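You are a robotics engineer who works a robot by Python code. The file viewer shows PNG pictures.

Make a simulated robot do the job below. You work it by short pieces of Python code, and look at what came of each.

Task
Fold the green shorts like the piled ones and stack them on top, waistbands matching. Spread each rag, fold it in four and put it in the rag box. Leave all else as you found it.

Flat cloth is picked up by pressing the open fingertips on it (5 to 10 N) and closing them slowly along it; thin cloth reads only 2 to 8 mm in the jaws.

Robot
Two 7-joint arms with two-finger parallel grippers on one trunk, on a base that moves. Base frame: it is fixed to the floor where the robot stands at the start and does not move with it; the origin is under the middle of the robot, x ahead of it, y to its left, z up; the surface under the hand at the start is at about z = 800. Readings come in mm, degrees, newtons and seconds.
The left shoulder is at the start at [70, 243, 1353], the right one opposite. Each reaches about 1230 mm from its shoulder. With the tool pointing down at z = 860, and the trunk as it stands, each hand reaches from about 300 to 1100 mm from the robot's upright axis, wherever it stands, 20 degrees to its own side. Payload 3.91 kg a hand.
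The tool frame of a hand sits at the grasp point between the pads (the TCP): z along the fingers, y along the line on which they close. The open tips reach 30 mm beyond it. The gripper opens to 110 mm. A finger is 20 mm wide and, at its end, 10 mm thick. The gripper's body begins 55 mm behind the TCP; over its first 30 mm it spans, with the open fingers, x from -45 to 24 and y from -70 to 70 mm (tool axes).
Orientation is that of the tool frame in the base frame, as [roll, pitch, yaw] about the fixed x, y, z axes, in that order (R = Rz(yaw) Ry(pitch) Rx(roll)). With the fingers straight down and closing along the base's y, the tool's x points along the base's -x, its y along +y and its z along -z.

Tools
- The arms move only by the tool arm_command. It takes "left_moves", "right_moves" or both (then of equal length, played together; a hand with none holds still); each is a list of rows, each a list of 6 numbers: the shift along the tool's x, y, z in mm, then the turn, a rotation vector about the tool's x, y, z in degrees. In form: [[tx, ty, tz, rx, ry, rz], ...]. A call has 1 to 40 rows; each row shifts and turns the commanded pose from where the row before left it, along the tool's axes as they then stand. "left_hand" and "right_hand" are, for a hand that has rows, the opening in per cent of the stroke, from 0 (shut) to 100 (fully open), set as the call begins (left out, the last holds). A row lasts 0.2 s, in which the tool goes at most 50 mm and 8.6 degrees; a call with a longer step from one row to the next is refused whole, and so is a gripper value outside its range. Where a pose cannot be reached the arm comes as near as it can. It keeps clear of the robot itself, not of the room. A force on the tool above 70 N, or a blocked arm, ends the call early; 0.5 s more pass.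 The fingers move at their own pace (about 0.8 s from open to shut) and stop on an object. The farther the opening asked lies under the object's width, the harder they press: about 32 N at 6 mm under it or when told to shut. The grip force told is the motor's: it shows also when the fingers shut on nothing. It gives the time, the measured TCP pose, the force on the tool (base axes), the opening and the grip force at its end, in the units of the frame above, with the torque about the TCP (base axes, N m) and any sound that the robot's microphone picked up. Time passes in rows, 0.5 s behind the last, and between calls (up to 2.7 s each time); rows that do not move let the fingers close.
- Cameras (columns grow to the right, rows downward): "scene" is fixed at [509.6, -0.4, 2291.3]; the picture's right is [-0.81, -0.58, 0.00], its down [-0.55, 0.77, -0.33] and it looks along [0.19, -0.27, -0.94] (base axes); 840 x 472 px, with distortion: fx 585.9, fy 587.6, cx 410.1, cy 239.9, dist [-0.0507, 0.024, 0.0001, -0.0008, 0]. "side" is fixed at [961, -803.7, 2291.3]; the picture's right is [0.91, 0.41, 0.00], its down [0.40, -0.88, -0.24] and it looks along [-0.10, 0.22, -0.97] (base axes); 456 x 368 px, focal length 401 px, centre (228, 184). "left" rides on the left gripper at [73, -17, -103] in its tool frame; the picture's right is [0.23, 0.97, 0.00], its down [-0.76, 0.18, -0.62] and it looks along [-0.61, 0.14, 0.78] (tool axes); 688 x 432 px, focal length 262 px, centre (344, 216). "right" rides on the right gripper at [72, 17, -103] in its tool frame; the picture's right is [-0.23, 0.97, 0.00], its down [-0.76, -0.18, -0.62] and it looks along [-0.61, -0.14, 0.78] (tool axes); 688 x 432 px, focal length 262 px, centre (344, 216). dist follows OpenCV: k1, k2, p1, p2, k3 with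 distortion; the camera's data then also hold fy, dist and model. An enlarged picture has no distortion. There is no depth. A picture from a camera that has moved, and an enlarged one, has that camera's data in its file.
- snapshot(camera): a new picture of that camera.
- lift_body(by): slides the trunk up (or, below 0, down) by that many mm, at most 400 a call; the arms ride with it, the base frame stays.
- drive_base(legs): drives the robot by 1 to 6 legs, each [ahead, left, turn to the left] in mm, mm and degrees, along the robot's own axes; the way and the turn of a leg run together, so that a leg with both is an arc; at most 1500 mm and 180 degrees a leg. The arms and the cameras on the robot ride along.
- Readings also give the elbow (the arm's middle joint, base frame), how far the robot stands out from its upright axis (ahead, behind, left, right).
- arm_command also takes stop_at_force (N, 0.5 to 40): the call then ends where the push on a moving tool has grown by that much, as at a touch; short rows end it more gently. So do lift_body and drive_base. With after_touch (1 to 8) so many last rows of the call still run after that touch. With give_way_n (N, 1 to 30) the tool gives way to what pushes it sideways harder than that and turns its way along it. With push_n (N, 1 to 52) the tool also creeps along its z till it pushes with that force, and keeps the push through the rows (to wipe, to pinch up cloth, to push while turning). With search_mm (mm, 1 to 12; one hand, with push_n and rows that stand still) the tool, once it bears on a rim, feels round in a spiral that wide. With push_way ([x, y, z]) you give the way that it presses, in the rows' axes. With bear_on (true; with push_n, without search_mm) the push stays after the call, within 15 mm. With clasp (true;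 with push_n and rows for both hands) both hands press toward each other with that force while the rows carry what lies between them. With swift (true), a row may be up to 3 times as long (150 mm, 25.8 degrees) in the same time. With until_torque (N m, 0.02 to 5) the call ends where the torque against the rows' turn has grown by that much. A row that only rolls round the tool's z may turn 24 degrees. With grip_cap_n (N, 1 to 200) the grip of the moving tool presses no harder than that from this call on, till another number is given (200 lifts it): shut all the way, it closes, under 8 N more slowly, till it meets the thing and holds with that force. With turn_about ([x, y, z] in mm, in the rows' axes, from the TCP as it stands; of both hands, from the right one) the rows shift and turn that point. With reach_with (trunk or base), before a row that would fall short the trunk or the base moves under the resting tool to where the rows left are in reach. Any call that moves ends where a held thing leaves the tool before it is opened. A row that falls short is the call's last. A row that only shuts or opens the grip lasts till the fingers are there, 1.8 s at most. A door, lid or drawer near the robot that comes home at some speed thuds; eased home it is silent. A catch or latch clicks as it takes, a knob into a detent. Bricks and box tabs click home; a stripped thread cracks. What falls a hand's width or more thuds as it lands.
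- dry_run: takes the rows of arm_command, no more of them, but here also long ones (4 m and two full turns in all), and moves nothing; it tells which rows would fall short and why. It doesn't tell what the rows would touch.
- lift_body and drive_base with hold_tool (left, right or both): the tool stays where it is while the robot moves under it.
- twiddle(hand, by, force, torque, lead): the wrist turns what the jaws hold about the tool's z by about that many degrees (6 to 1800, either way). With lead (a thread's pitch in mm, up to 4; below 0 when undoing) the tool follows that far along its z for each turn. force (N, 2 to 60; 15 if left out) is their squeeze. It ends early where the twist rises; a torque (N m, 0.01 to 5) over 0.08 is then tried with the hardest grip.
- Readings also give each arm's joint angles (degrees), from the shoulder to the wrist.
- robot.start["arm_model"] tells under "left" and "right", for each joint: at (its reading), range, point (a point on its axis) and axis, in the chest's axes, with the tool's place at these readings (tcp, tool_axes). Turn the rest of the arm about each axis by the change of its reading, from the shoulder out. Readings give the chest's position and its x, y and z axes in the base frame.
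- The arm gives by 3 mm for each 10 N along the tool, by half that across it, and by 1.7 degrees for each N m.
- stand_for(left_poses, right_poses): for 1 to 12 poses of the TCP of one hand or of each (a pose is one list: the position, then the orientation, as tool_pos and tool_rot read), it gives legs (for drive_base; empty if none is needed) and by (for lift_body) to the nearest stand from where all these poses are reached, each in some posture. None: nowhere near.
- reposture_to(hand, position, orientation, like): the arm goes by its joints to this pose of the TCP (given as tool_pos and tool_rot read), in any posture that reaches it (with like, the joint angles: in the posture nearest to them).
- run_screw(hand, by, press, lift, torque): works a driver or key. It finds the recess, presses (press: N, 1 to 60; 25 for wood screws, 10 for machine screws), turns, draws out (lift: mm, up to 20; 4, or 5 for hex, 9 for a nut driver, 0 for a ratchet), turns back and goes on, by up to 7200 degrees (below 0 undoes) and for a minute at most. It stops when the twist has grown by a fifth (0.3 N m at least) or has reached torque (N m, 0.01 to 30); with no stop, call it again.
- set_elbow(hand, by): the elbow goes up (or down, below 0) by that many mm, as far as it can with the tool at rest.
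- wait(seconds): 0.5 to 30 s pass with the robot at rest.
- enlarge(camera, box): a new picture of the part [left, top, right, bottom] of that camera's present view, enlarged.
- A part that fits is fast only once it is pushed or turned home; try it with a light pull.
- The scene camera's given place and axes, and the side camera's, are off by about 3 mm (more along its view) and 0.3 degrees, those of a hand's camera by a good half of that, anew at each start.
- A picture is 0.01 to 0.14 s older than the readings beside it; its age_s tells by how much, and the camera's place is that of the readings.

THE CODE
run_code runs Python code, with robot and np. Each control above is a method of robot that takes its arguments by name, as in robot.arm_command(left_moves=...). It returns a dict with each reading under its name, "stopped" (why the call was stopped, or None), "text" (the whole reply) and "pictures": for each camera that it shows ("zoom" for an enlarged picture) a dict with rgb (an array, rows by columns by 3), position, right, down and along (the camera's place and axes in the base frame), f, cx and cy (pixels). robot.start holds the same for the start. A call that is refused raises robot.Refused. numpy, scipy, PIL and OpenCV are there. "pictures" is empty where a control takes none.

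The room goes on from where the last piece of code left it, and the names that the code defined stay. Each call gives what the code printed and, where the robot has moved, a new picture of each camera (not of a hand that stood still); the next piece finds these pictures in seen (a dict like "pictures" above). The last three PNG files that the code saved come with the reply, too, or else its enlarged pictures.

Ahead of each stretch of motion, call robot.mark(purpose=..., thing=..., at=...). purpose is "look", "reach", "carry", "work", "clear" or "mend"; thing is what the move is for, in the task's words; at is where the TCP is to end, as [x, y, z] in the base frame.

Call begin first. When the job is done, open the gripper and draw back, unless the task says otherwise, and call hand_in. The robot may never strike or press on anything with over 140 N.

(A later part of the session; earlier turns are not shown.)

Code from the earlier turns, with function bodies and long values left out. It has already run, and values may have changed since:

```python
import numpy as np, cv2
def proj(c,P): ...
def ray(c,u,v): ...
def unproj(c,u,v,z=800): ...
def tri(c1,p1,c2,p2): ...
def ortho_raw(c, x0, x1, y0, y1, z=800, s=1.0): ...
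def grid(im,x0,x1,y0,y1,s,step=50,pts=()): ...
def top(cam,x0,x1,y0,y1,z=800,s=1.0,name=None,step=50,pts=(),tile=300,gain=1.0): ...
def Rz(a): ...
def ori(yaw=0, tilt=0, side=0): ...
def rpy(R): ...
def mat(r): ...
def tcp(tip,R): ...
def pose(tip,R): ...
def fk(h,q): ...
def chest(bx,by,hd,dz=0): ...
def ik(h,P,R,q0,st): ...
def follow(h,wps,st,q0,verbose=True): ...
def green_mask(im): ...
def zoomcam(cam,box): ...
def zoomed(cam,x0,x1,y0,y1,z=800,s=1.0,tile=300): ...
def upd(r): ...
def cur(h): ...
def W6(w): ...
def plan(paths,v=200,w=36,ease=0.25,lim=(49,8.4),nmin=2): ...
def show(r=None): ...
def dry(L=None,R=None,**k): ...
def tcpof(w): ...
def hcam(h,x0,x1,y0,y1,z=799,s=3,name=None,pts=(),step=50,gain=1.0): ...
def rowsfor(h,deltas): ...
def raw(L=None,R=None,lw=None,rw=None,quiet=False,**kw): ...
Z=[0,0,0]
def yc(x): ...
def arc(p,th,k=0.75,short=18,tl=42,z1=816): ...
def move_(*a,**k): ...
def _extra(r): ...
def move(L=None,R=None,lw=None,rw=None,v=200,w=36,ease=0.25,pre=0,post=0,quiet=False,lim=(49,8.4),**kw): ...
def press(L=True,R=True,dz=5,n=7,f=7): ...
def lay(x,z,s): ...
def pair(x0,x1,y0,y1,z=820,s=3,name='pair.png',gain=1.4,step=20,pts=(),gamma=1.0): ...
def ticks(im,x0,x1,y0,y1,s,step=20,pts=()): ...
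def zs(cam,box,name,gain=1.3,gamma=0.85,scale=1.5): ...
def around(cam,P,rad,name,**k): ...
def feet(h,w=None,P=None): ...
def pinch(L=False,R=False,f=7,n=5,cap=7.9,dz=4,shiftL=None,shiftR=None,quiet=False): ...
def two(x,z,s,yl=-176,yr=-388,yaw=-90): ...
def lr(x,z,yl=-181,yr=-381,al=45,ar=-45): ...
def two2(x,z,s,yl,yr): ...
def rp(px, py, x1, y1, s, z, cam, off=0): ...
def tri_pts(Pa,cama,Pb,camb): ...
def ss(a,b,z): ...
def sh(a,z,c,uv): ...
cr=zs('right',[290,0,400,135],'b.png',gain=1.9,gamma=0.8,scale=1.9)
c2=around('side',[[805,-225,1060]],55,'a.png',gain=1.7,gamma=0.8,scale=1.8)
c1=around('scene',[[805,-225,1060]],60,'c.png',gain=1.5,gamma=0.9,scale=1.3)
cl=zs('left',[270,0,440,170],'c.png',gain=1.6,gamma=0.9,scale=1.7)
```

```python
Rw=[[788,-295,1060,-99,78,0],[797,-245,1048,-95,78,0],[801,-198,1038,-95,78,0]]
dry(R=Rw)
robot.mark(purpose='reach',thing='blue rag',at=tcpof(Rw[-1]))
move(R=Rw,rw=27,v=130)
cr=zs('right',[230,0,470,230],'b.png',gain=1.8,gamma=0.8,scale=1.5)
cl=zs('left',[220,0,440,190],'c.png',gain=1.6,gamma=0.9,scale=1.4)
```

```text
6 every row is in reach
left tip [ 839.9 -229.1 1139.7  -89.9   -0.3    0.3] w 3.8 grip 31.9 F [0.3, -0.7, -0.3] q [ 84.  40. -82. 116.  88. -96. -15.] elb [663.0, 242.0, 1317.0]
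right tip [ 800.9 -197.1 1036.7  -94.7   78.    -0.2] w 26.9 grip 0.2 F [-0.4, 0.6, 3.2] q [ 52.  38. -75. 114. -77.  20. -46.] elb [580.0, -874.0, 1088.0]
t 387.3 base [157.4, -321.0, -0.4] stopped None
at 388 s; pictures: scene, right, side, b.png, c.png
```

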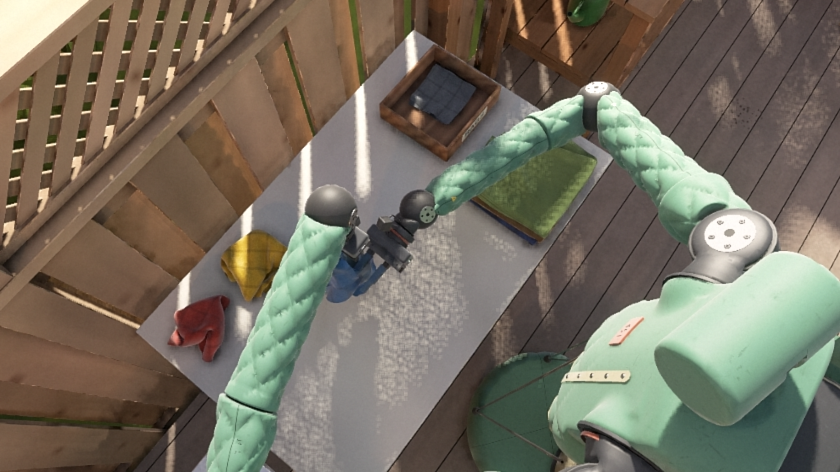

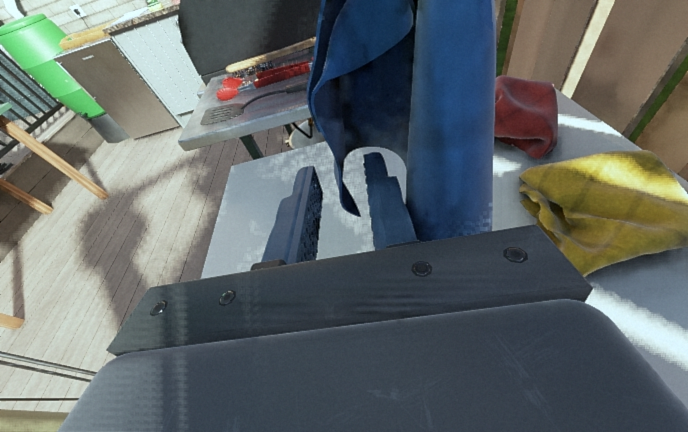

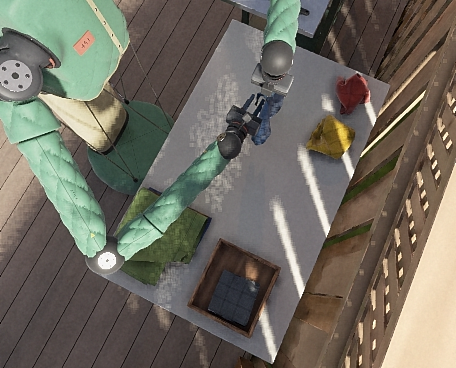

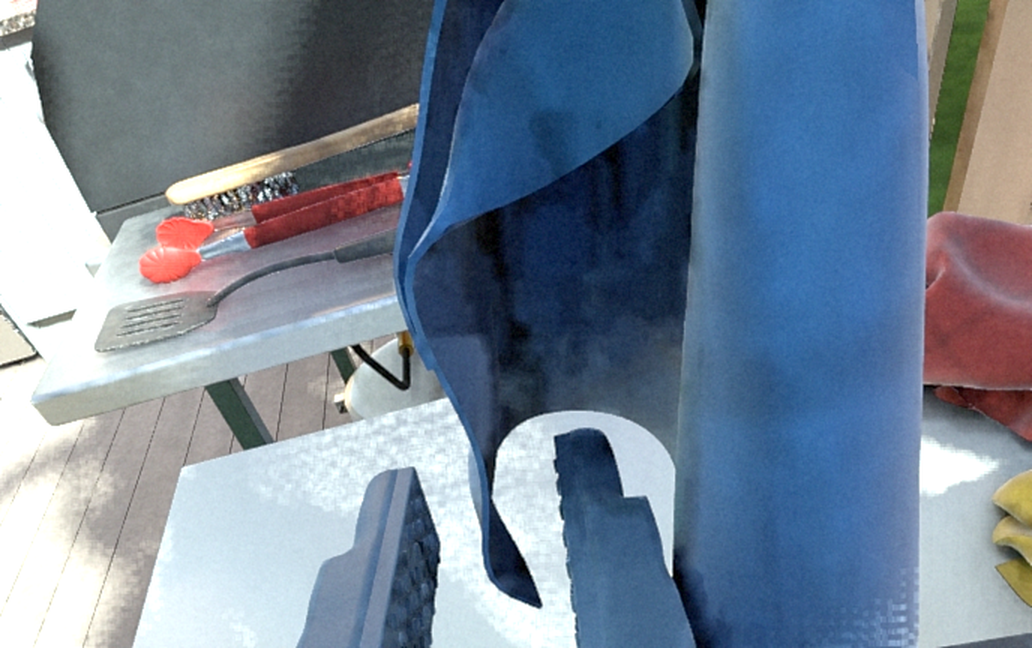

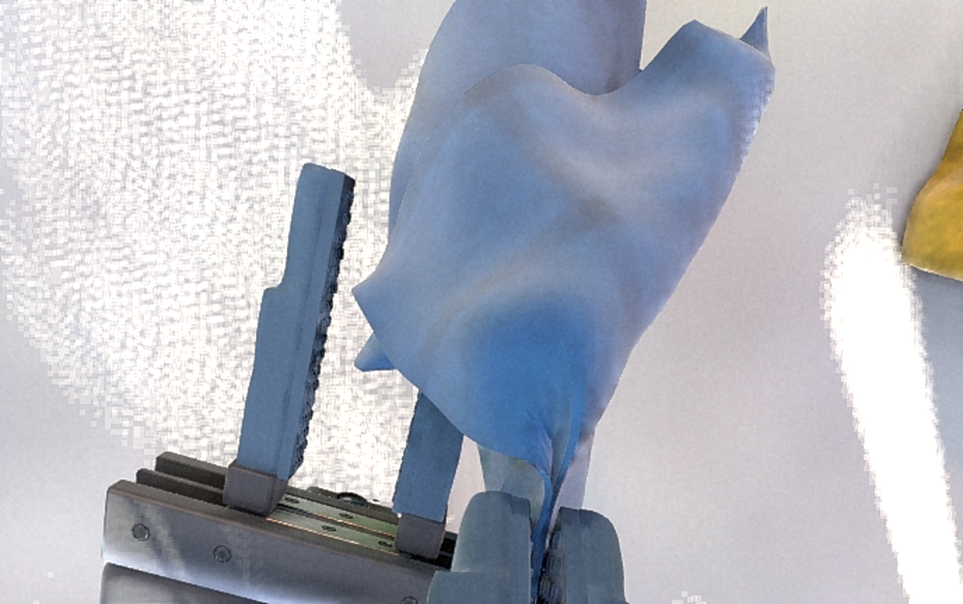

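```python
raw(R=[Z]*2,rw=0,grip_cap_n=30)
Rw=[[795,-260,1075,-93,68,0],[795,-325,1130,-91,52,0],[800,-335,1185,-90,40,0]]
Lw=[[835,-205,1140,-90,-5,0],[825,-205,1135,-90,-14,0],[815,-220,1130,-90,-22,0]]
dry(L=Lw,R=Rw)
robot.mark(purpose='work',thing='blue rag',at=tcpof(Rw[-1]))
move(L=Lw,R=Rw,v=140)
c1=around('scene',[[810,-280,1180],[760,-150,800],[900,-350,800]],70,'a.png',gain=1.5,gamma=0.85)
```

```text
left tip [ 839.8 -229.3 1139.7  -89.9   -0.3    0.3] w 3.8 grip 32.1 F [0.3, -0.7, -0.3] q [ 84.  40. -82. 116.  88. -96. -15.] elb [663.0, 242.0, 1317.0]
right tip [ 800.9 -197.  1037.5  -94.8   78.1    0.1] w 1.9 grip 31.9 F [-0.4, 0.3, 3.0] q [ 52.  38. -75. 114. -77.  20. -46.] elb [580.0, -874.0, 1088.0]
t 388.6 base [157.4, -321.0, -0.4] stopped None
7 every row is in reach
OFF left [-0.6 -2.9  3.4 -0.  -0.9 -0.2]
left tip [ 814.4 -222.9 1133.4  -90.   -22.9   -0.2] w 3.8 grip 31.7 F [-0.9, -9.8, 7.1] q [ 75.  50. -74. 121.  92. -77. -21.] elb [593.0, 312.0, 1271.0]
right tip [ 798.9 -332.2 1182.7  -90.2   39.5   -0. ] w 1.9 grip 32.2 F [0.5, 9.2, -5.5] q [ 82.  48. -80. 122. -81.  58. -18.] elb [614.0, -939.0, 1307.0]
t 390.9 base [157.4, -321.0, -0.4] stopped None
at 391 s; pictures: scene, right, left, side, a.png
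```

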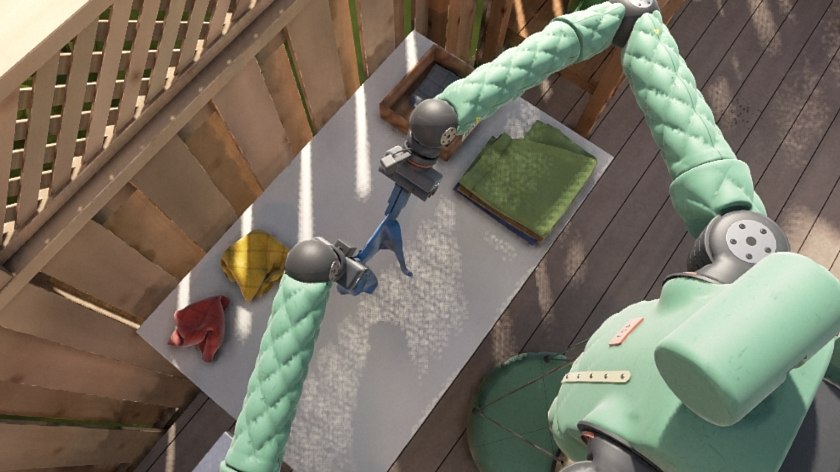

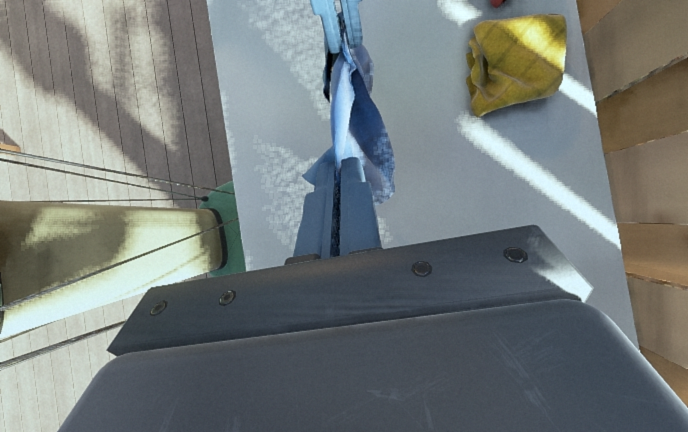

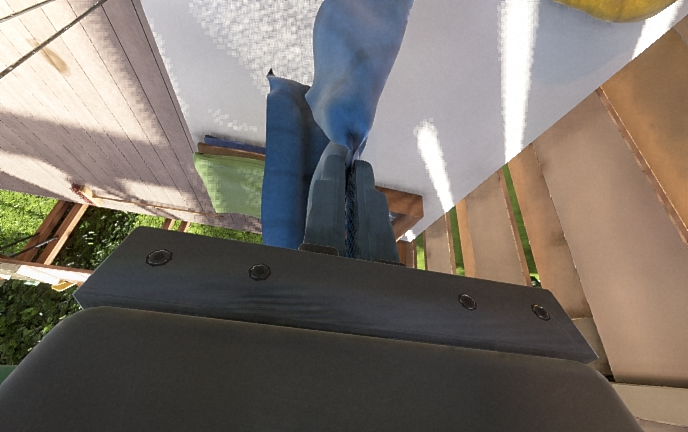

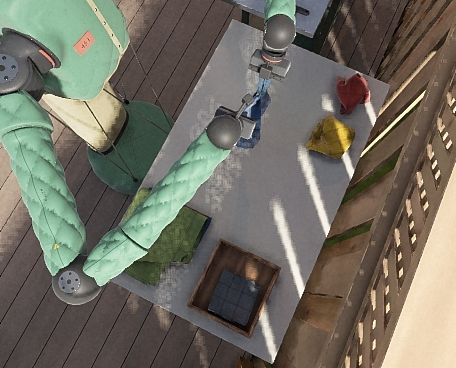

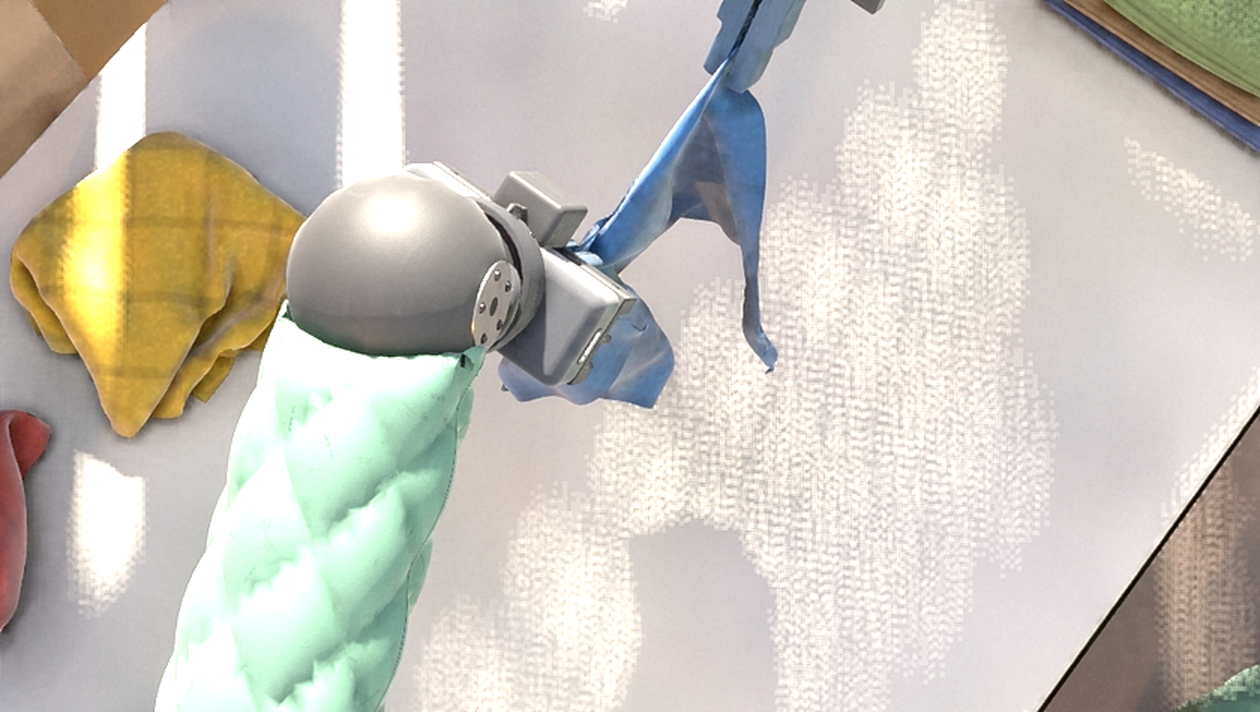

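```python
Lw=[[815,-205,1138,-90,-24,0],[812,-150,1110,-90,-38,0],[810,-120,1000,-90,-62,0]]
Rw=[[800,-334,1186,-90,40,0],[800,-334,1195,-90,40,0],[800,-334,1205,-90,40,0]]
dry(L=Lw,R=Rw)
robot.mark(purpose='reach',thing='blue rag',at=tcpof(Lw[-1]))
move(L=Lw,R=Rw,lw=36,pre=3,v=150)
c1=around('scene',[[800,-330,1180],[740,-220,820],[880,-400,820]],70,'a.png',gain=1.5,gamma=0.85)
cl=zs('left',[150,0,540,260],'c.png',gain=1.6,gamma=0.9,scale=1.7)
```

```text
8 every row is in reach
OFF left [ 0.7  4.7 -2.1  0.1  1.2  0.1]
left tip [ 810.7 -115.3  997.9  -89.9  -60.8    0.1] w 35.8 grip 0.0 F [0.9, -0.6, -0.2] q [ 46.  65. -64. 112. 125. -48. -72.] elb [425.0, 397.0, 1188.0]
right tip [ 800.9 -336.  1207.   -90.5   40.3    0.4] w 1.9 grip 31.9 F [-0.7, -0.3, 1.3] q [ 83.  48. -78. 122. -79.  59. -19.] elb [612.0, -943.0, 1314.0]
t 398.4 base [157.4, -321.0, -0.4] stopped None
at 399 s; pictures: scene, right, left, side, a.png, c.png
```

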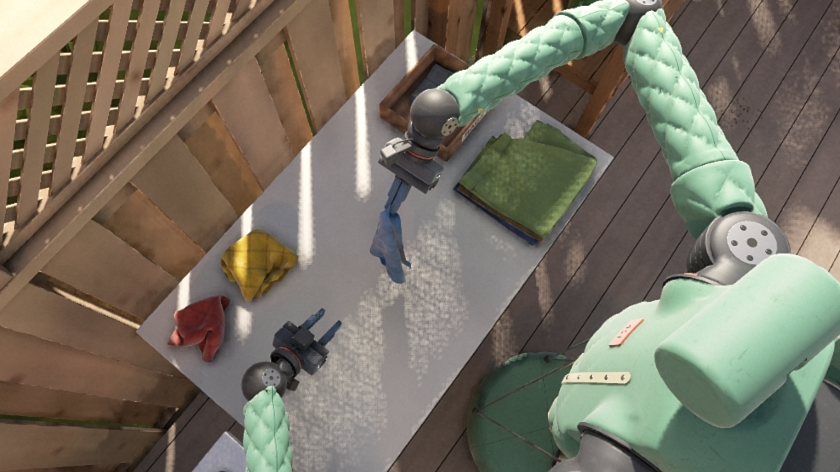

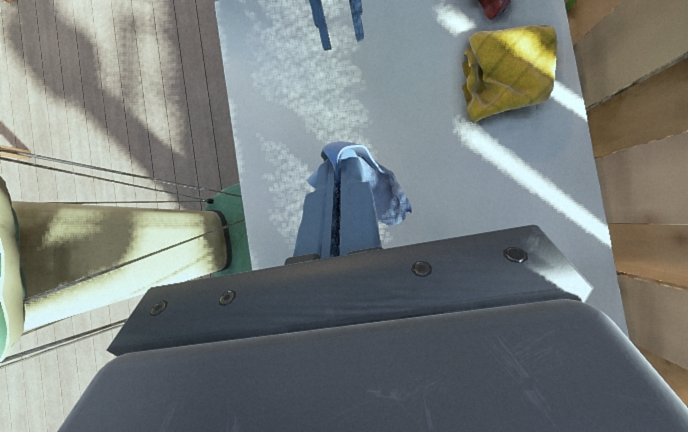

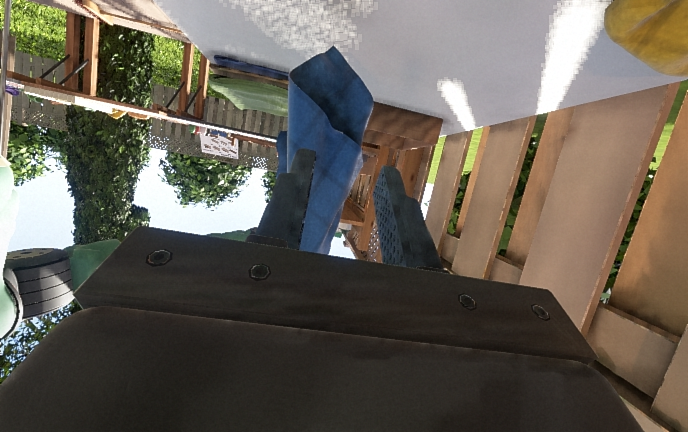

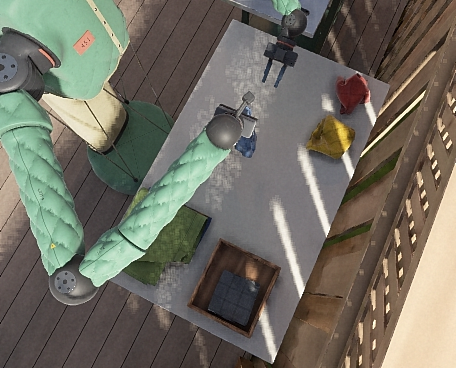

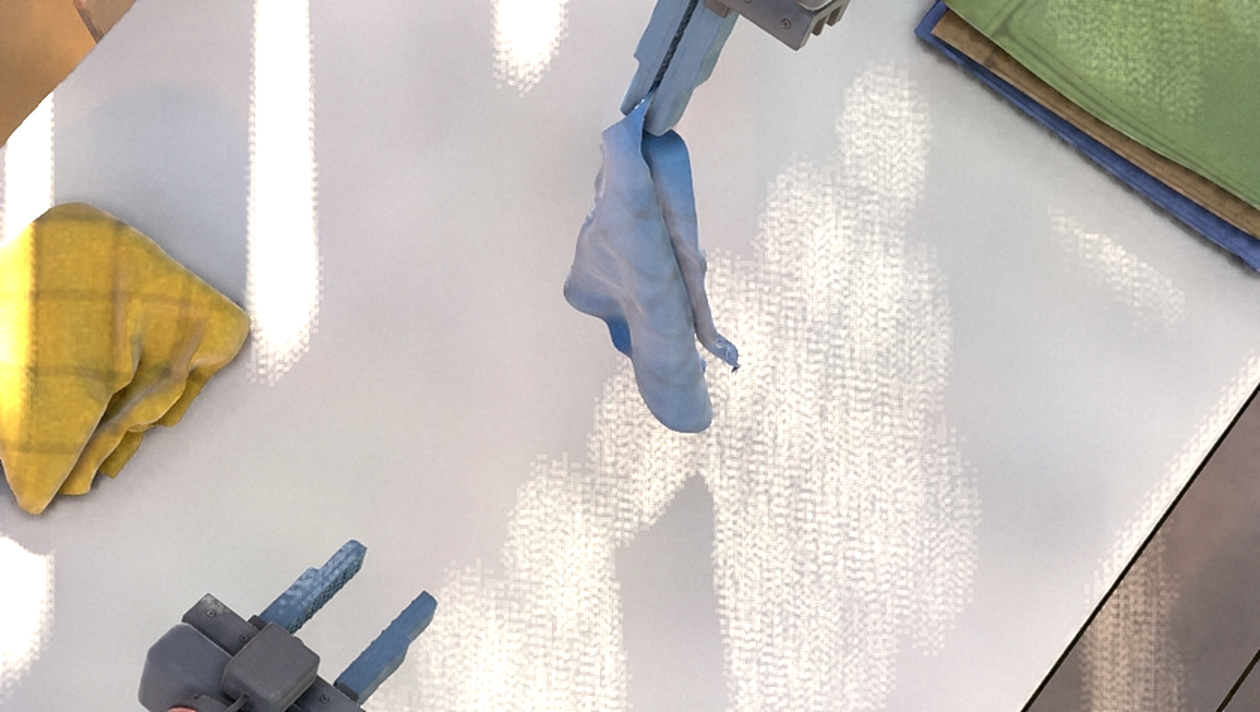

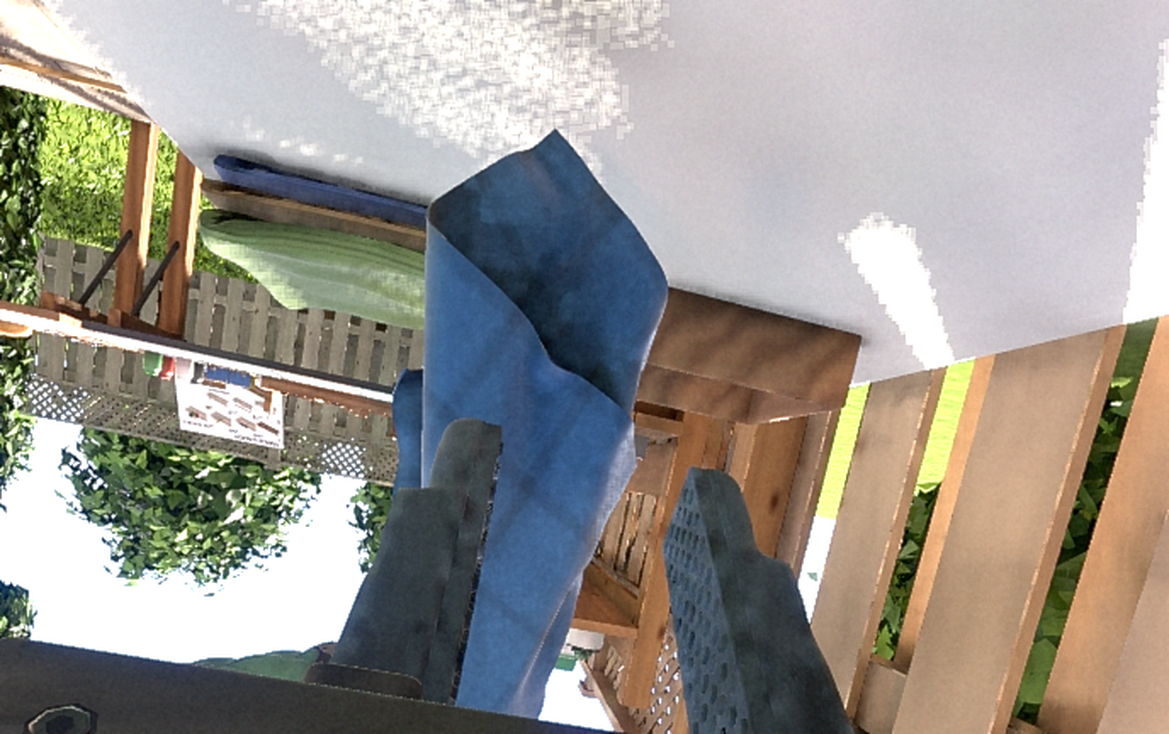

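```python
cl=zs('left',[265,35,395,200],'c.png',gain=2.0,gamma=0.8,scale=1.9)
cr=zs('right',[295,130,425,235],'b.png',gain=1.6,gamma=0.85,scale=1.5)
c1=around('scene',[[800,-320,1000]],85,'a.png',gain=1.5,gamma=0.9,scale=1.4)
```

```text
at 400 s; pictures: c.png, b.png, a.png
```

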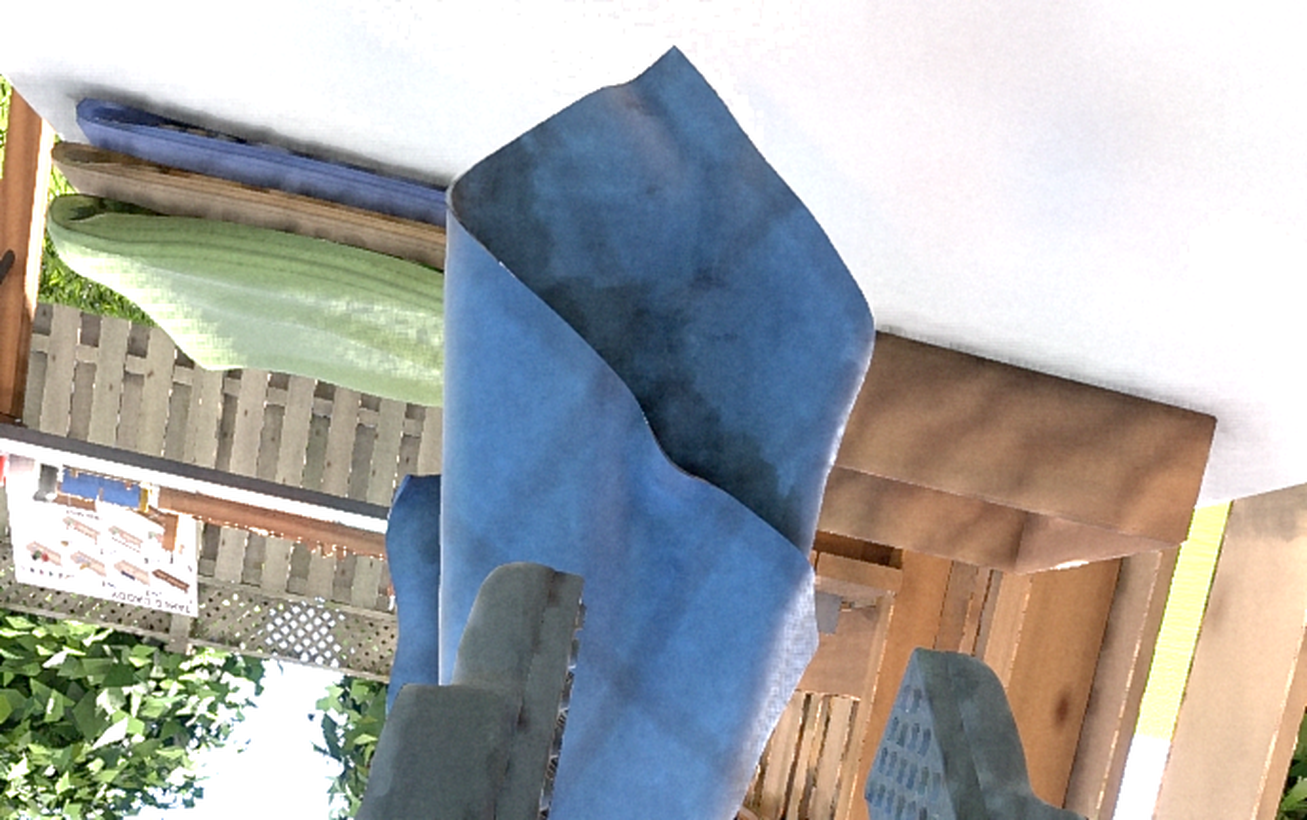

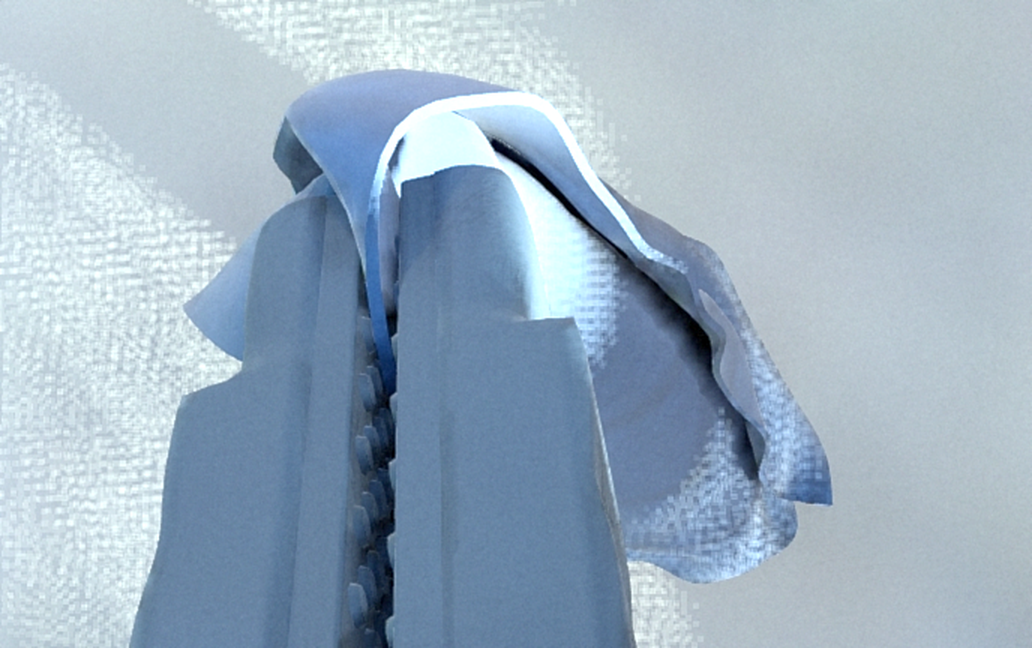

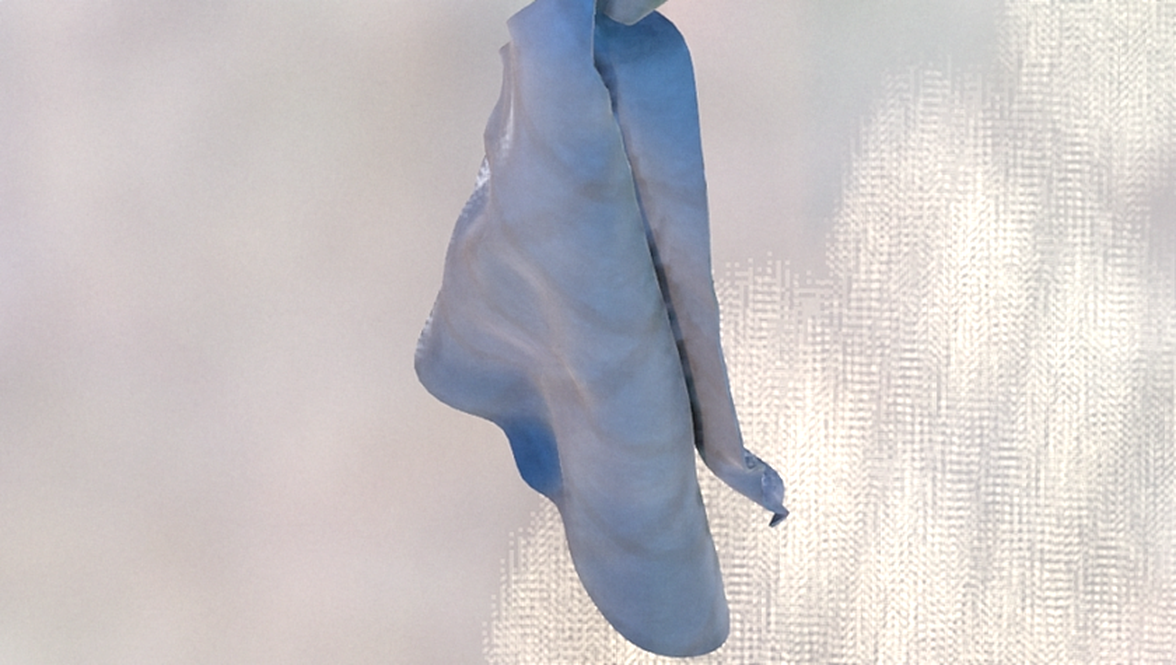

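```python
print('K3',tri(c1,(772,526),cl,(408,478)),tri(c1,(788,513),cl,(408,478)),tri(c1,(788,513),cl,(388,530)),tri(cr,(185,307),cl,(408,478)),tri(cr,(185,307),cl,(388,530)),tri(cr,(185,307),c1,(788,513)))
print('K2',tri(cr,(830,503),cl,(812,565)),tri(cr,(830,503),cl,(818,640)))
print('K2 bend',tri(c1,(416,365),cl,(812,565)),tri(c1,(416,365),cr,(715,255)))
print('K4',tri(c1,(540,490),cl,(675,47)), 'roll',tri(c1,(690,655),cl,(448,195)))
c2=around('side',[[800,-320,950]],110,'b.png',gain=1.5,gamma=0.85,scale=1.8)
c3=around('scene',[[765,-315,950]],35,'a.png',gain=1.6,gamma=0.85,scale=1.0)
cl3=zs('left',[265,110,310,170],'c.png',gain=2.0,gamma=0.8,scale=1.4)
```

```text
K3 (array([ 742.74, -316.86,  960.59]), np.float64(1.140250209885099)) (array([ 741.73, -322.41,  959.92]), np.float64(0.7171643627675112)) (array([ 739.3 , -318.99,  974.15]), np.float64(0.688211942350528)) (array([ 730.65, -286.87,  968.19]), np.float64(32.697718969505544)) (array([ 730.62, -289.11,  979.89]), np.float64(26.586267078406966)) (array([ 730.66, -301.35, 1038.96]), np.float64(6.027987551622333))
K2 (array([ 857.95, -361.2 ,  955.01]), np.float64(3.5384963632536017)) (array([ 860.03, -360.84,  975.9 ]), np.float64(5.022852922281214))
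K2 bend (array([ 845.85, -297.54,  962.04]), np.float64(0.4512355458419477)) (array([ 844.21, -297.39,  964.34]), np.float64(1.7796788900736864))
K4 (array([ 805.14, -309.92,  852.81]), np.float64(32.636310514408606)) roll (array([ 747.78, -287.71,  901.39]), np.float64(5.047252375374803))
at 400 s; pictures: b.png, a.png, c.png
```

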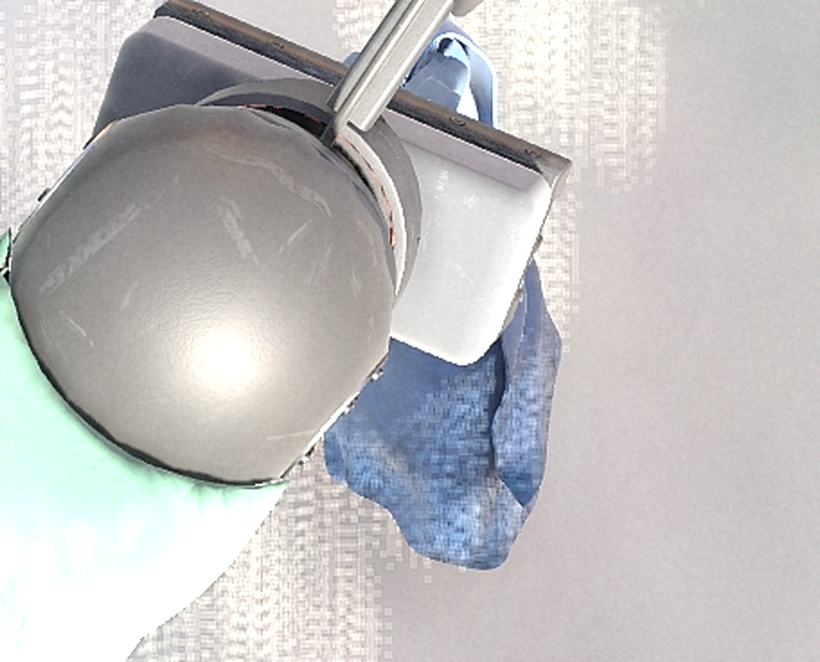

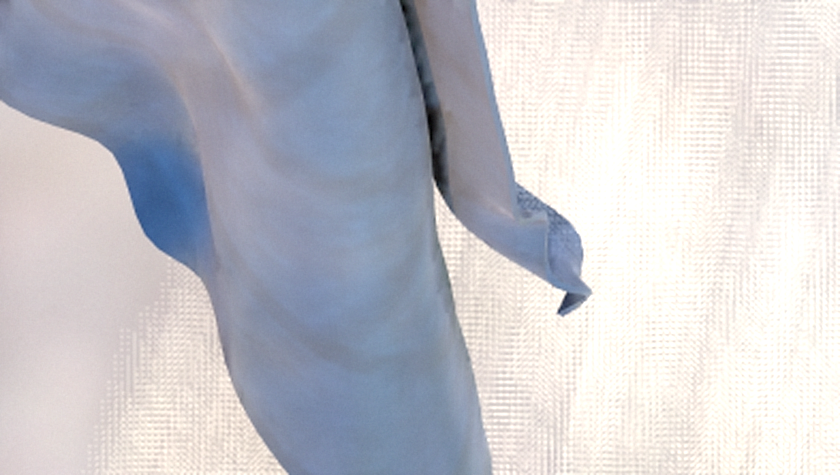

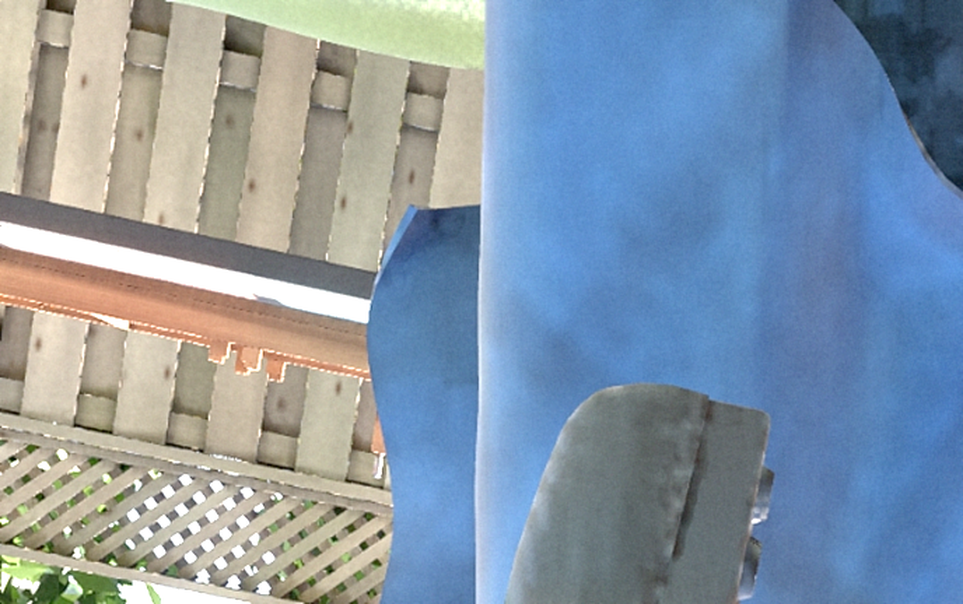

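```python
Rw=[[850,-360,1207,-130,22,15],[905,-380,1207,-168,3,22]]
Lw=[[860,-150,992,-90,-63,0],[910,-190,990,-90,-66,0]]
dry(L=Lw,R=Rw)
robot.mark(purpose='reach',thing='blue rag',at=tcpof([912,-330,975,-90,-66,0]))
move(L=Lw,R=Rw,v=120,w=30)
robot.wait(seconds=0.5)
c1=around('scene',[[905,-350,1000]],110,'a.png',gain=1.5,gamma=0.9,scale=1.4)
c2=around('side',[[905,-350,980]],120,'b.png',gain=1.5,gamma=0.85,scale=1.8)
cl=zs('left',[240,10,440,230],'c.png',gain=2.0,gamma=0.8,scale=1.8)
```

```text
13 every row is in reach
left tip [ 909.6 -190.6  990.5  -90.4  -65.9   -0.5] w 35.8 grip 0.2 F [0.4, -0.8, -0.2] q [ 49.  52. -64. 100. 126. -49. -73.] elb [513.0, 325.0, 1133.0]
right tip [ 905.2 -379.9 1207.6 -167.8    3.3   21.9] w 1.9 grip 31.9 F [-0.7, -0.5, 0.8] q [ 93.  42. -87. 107. -76.  74.  51.] elb [652.0, -899.0, 1382.0]
t 403.7 base [157.4, -321.0, -0.4] stopped None
at 405 s; pictures: scene, right, left, side, a.png, b.png, c.png
```

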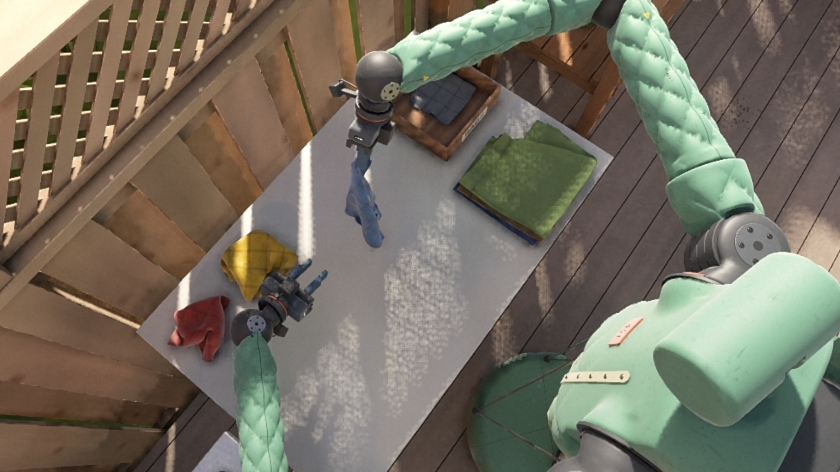

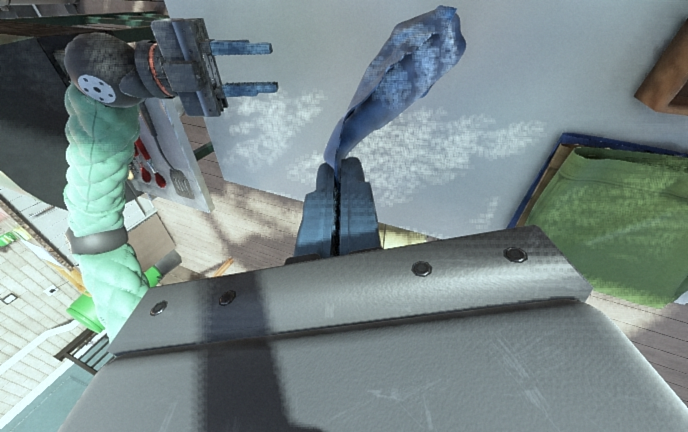

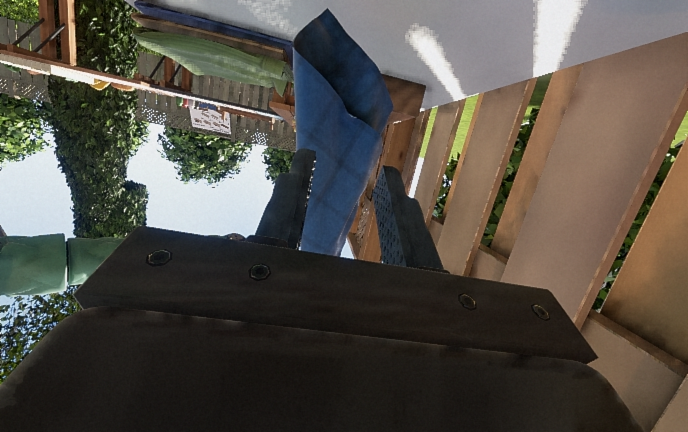

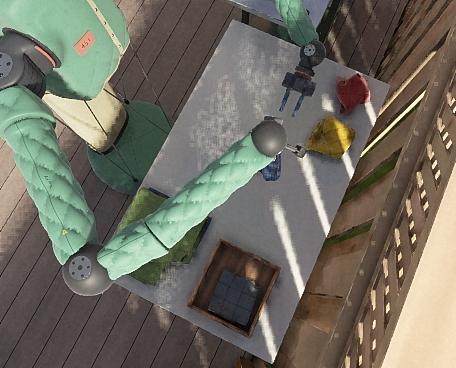

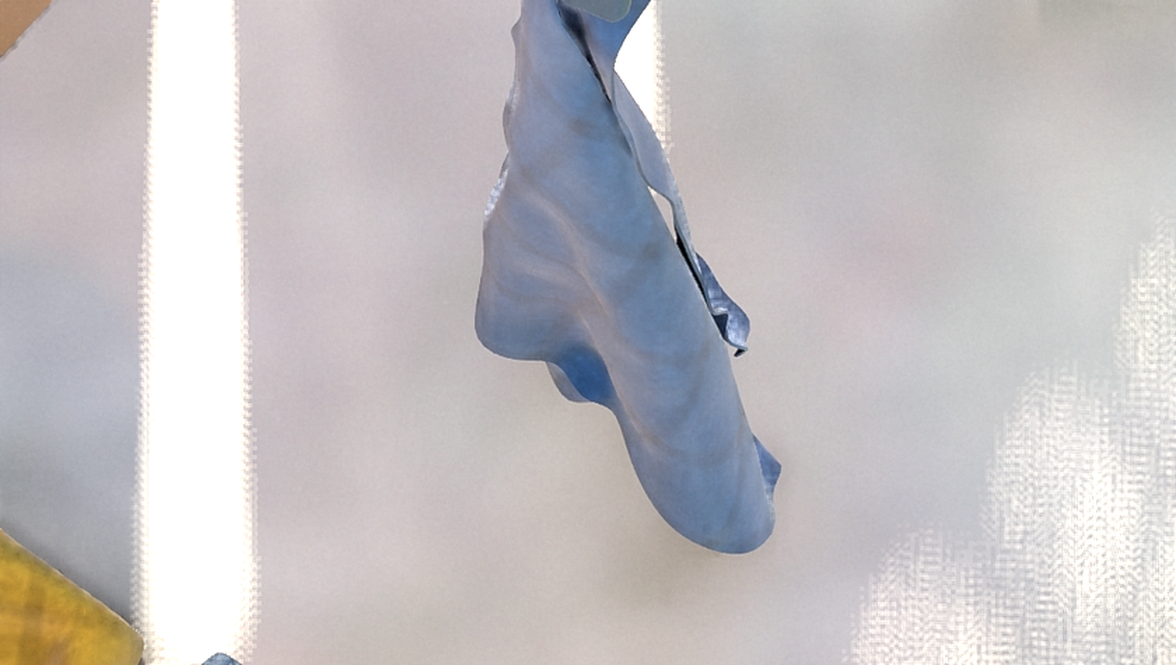

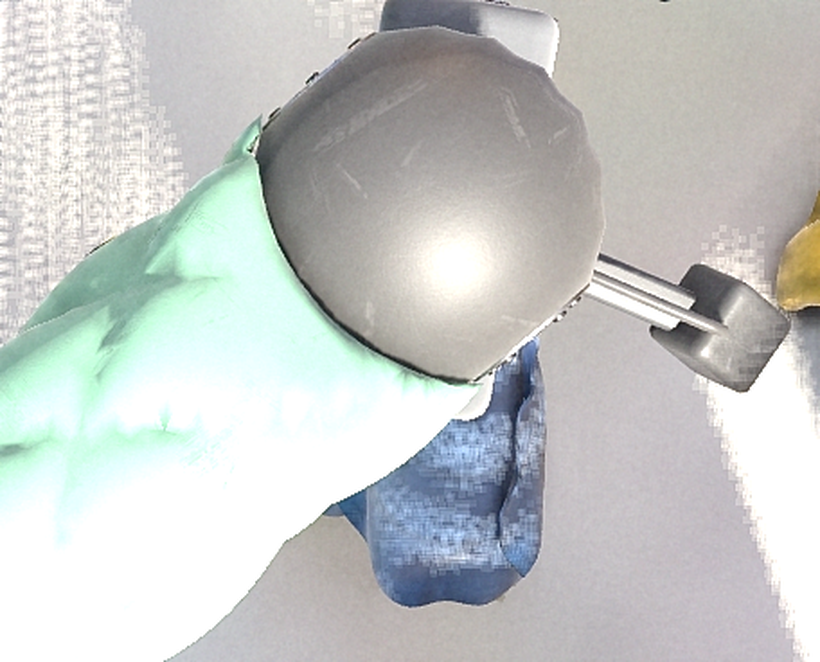

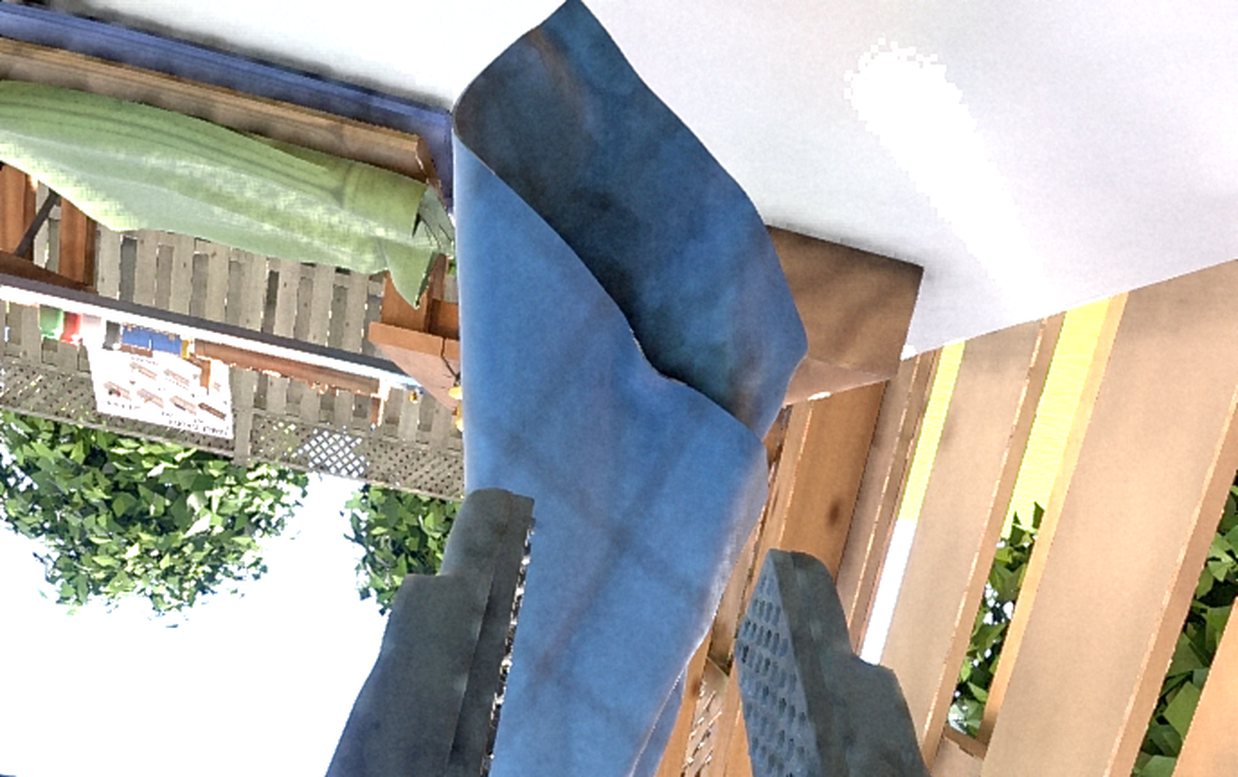

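```python
Rw=[[905,-385,1207,-212,-12,16],[905,-390,1207,-258,-20,4]]
dry(R=Rw)
move(R=Rw,v=120,w=36)
robot.wait(seconds=0.5)
c1=around('scene',[[905,-370,1000]],110,'a.png',gain=1.5,gamma=0.9,scale=1.4)
c2=around('side',[[905,-370,980]],120,'b.png',gain=1.5,gamma=0.85,scale=1.8)
cl=zs('left',[240,0,440,230],'c.png',gain=2.0,gamma=0.8,scale=1.8)
```

```text
14 every row is in reach
left tip [ 909.3 -190.6  990.7  -90.5  -65.9   -0.5] w 35.8 grip 0.0 F [0.3, -0.8, -0.1] q [ 49.  52. -64. 100. 126. -49. -73.] elb [513.0, 325.0, 1133.0]
right tip [ 904.6 -389.7 1207.2 -257.9  -20.     4.1] w 1.9 grip 32.3 F [-0.6, -0.7, 0.8] q [ 99.  42. -95. 108. -74.  71. 142.] elb [644.0, -903.0, 1421.0]
t 408.4 base [157.4, -321.0, -0.4] stopped None
at 411 s; pictures: scene, right, side, a.png, b.png, c.png
```

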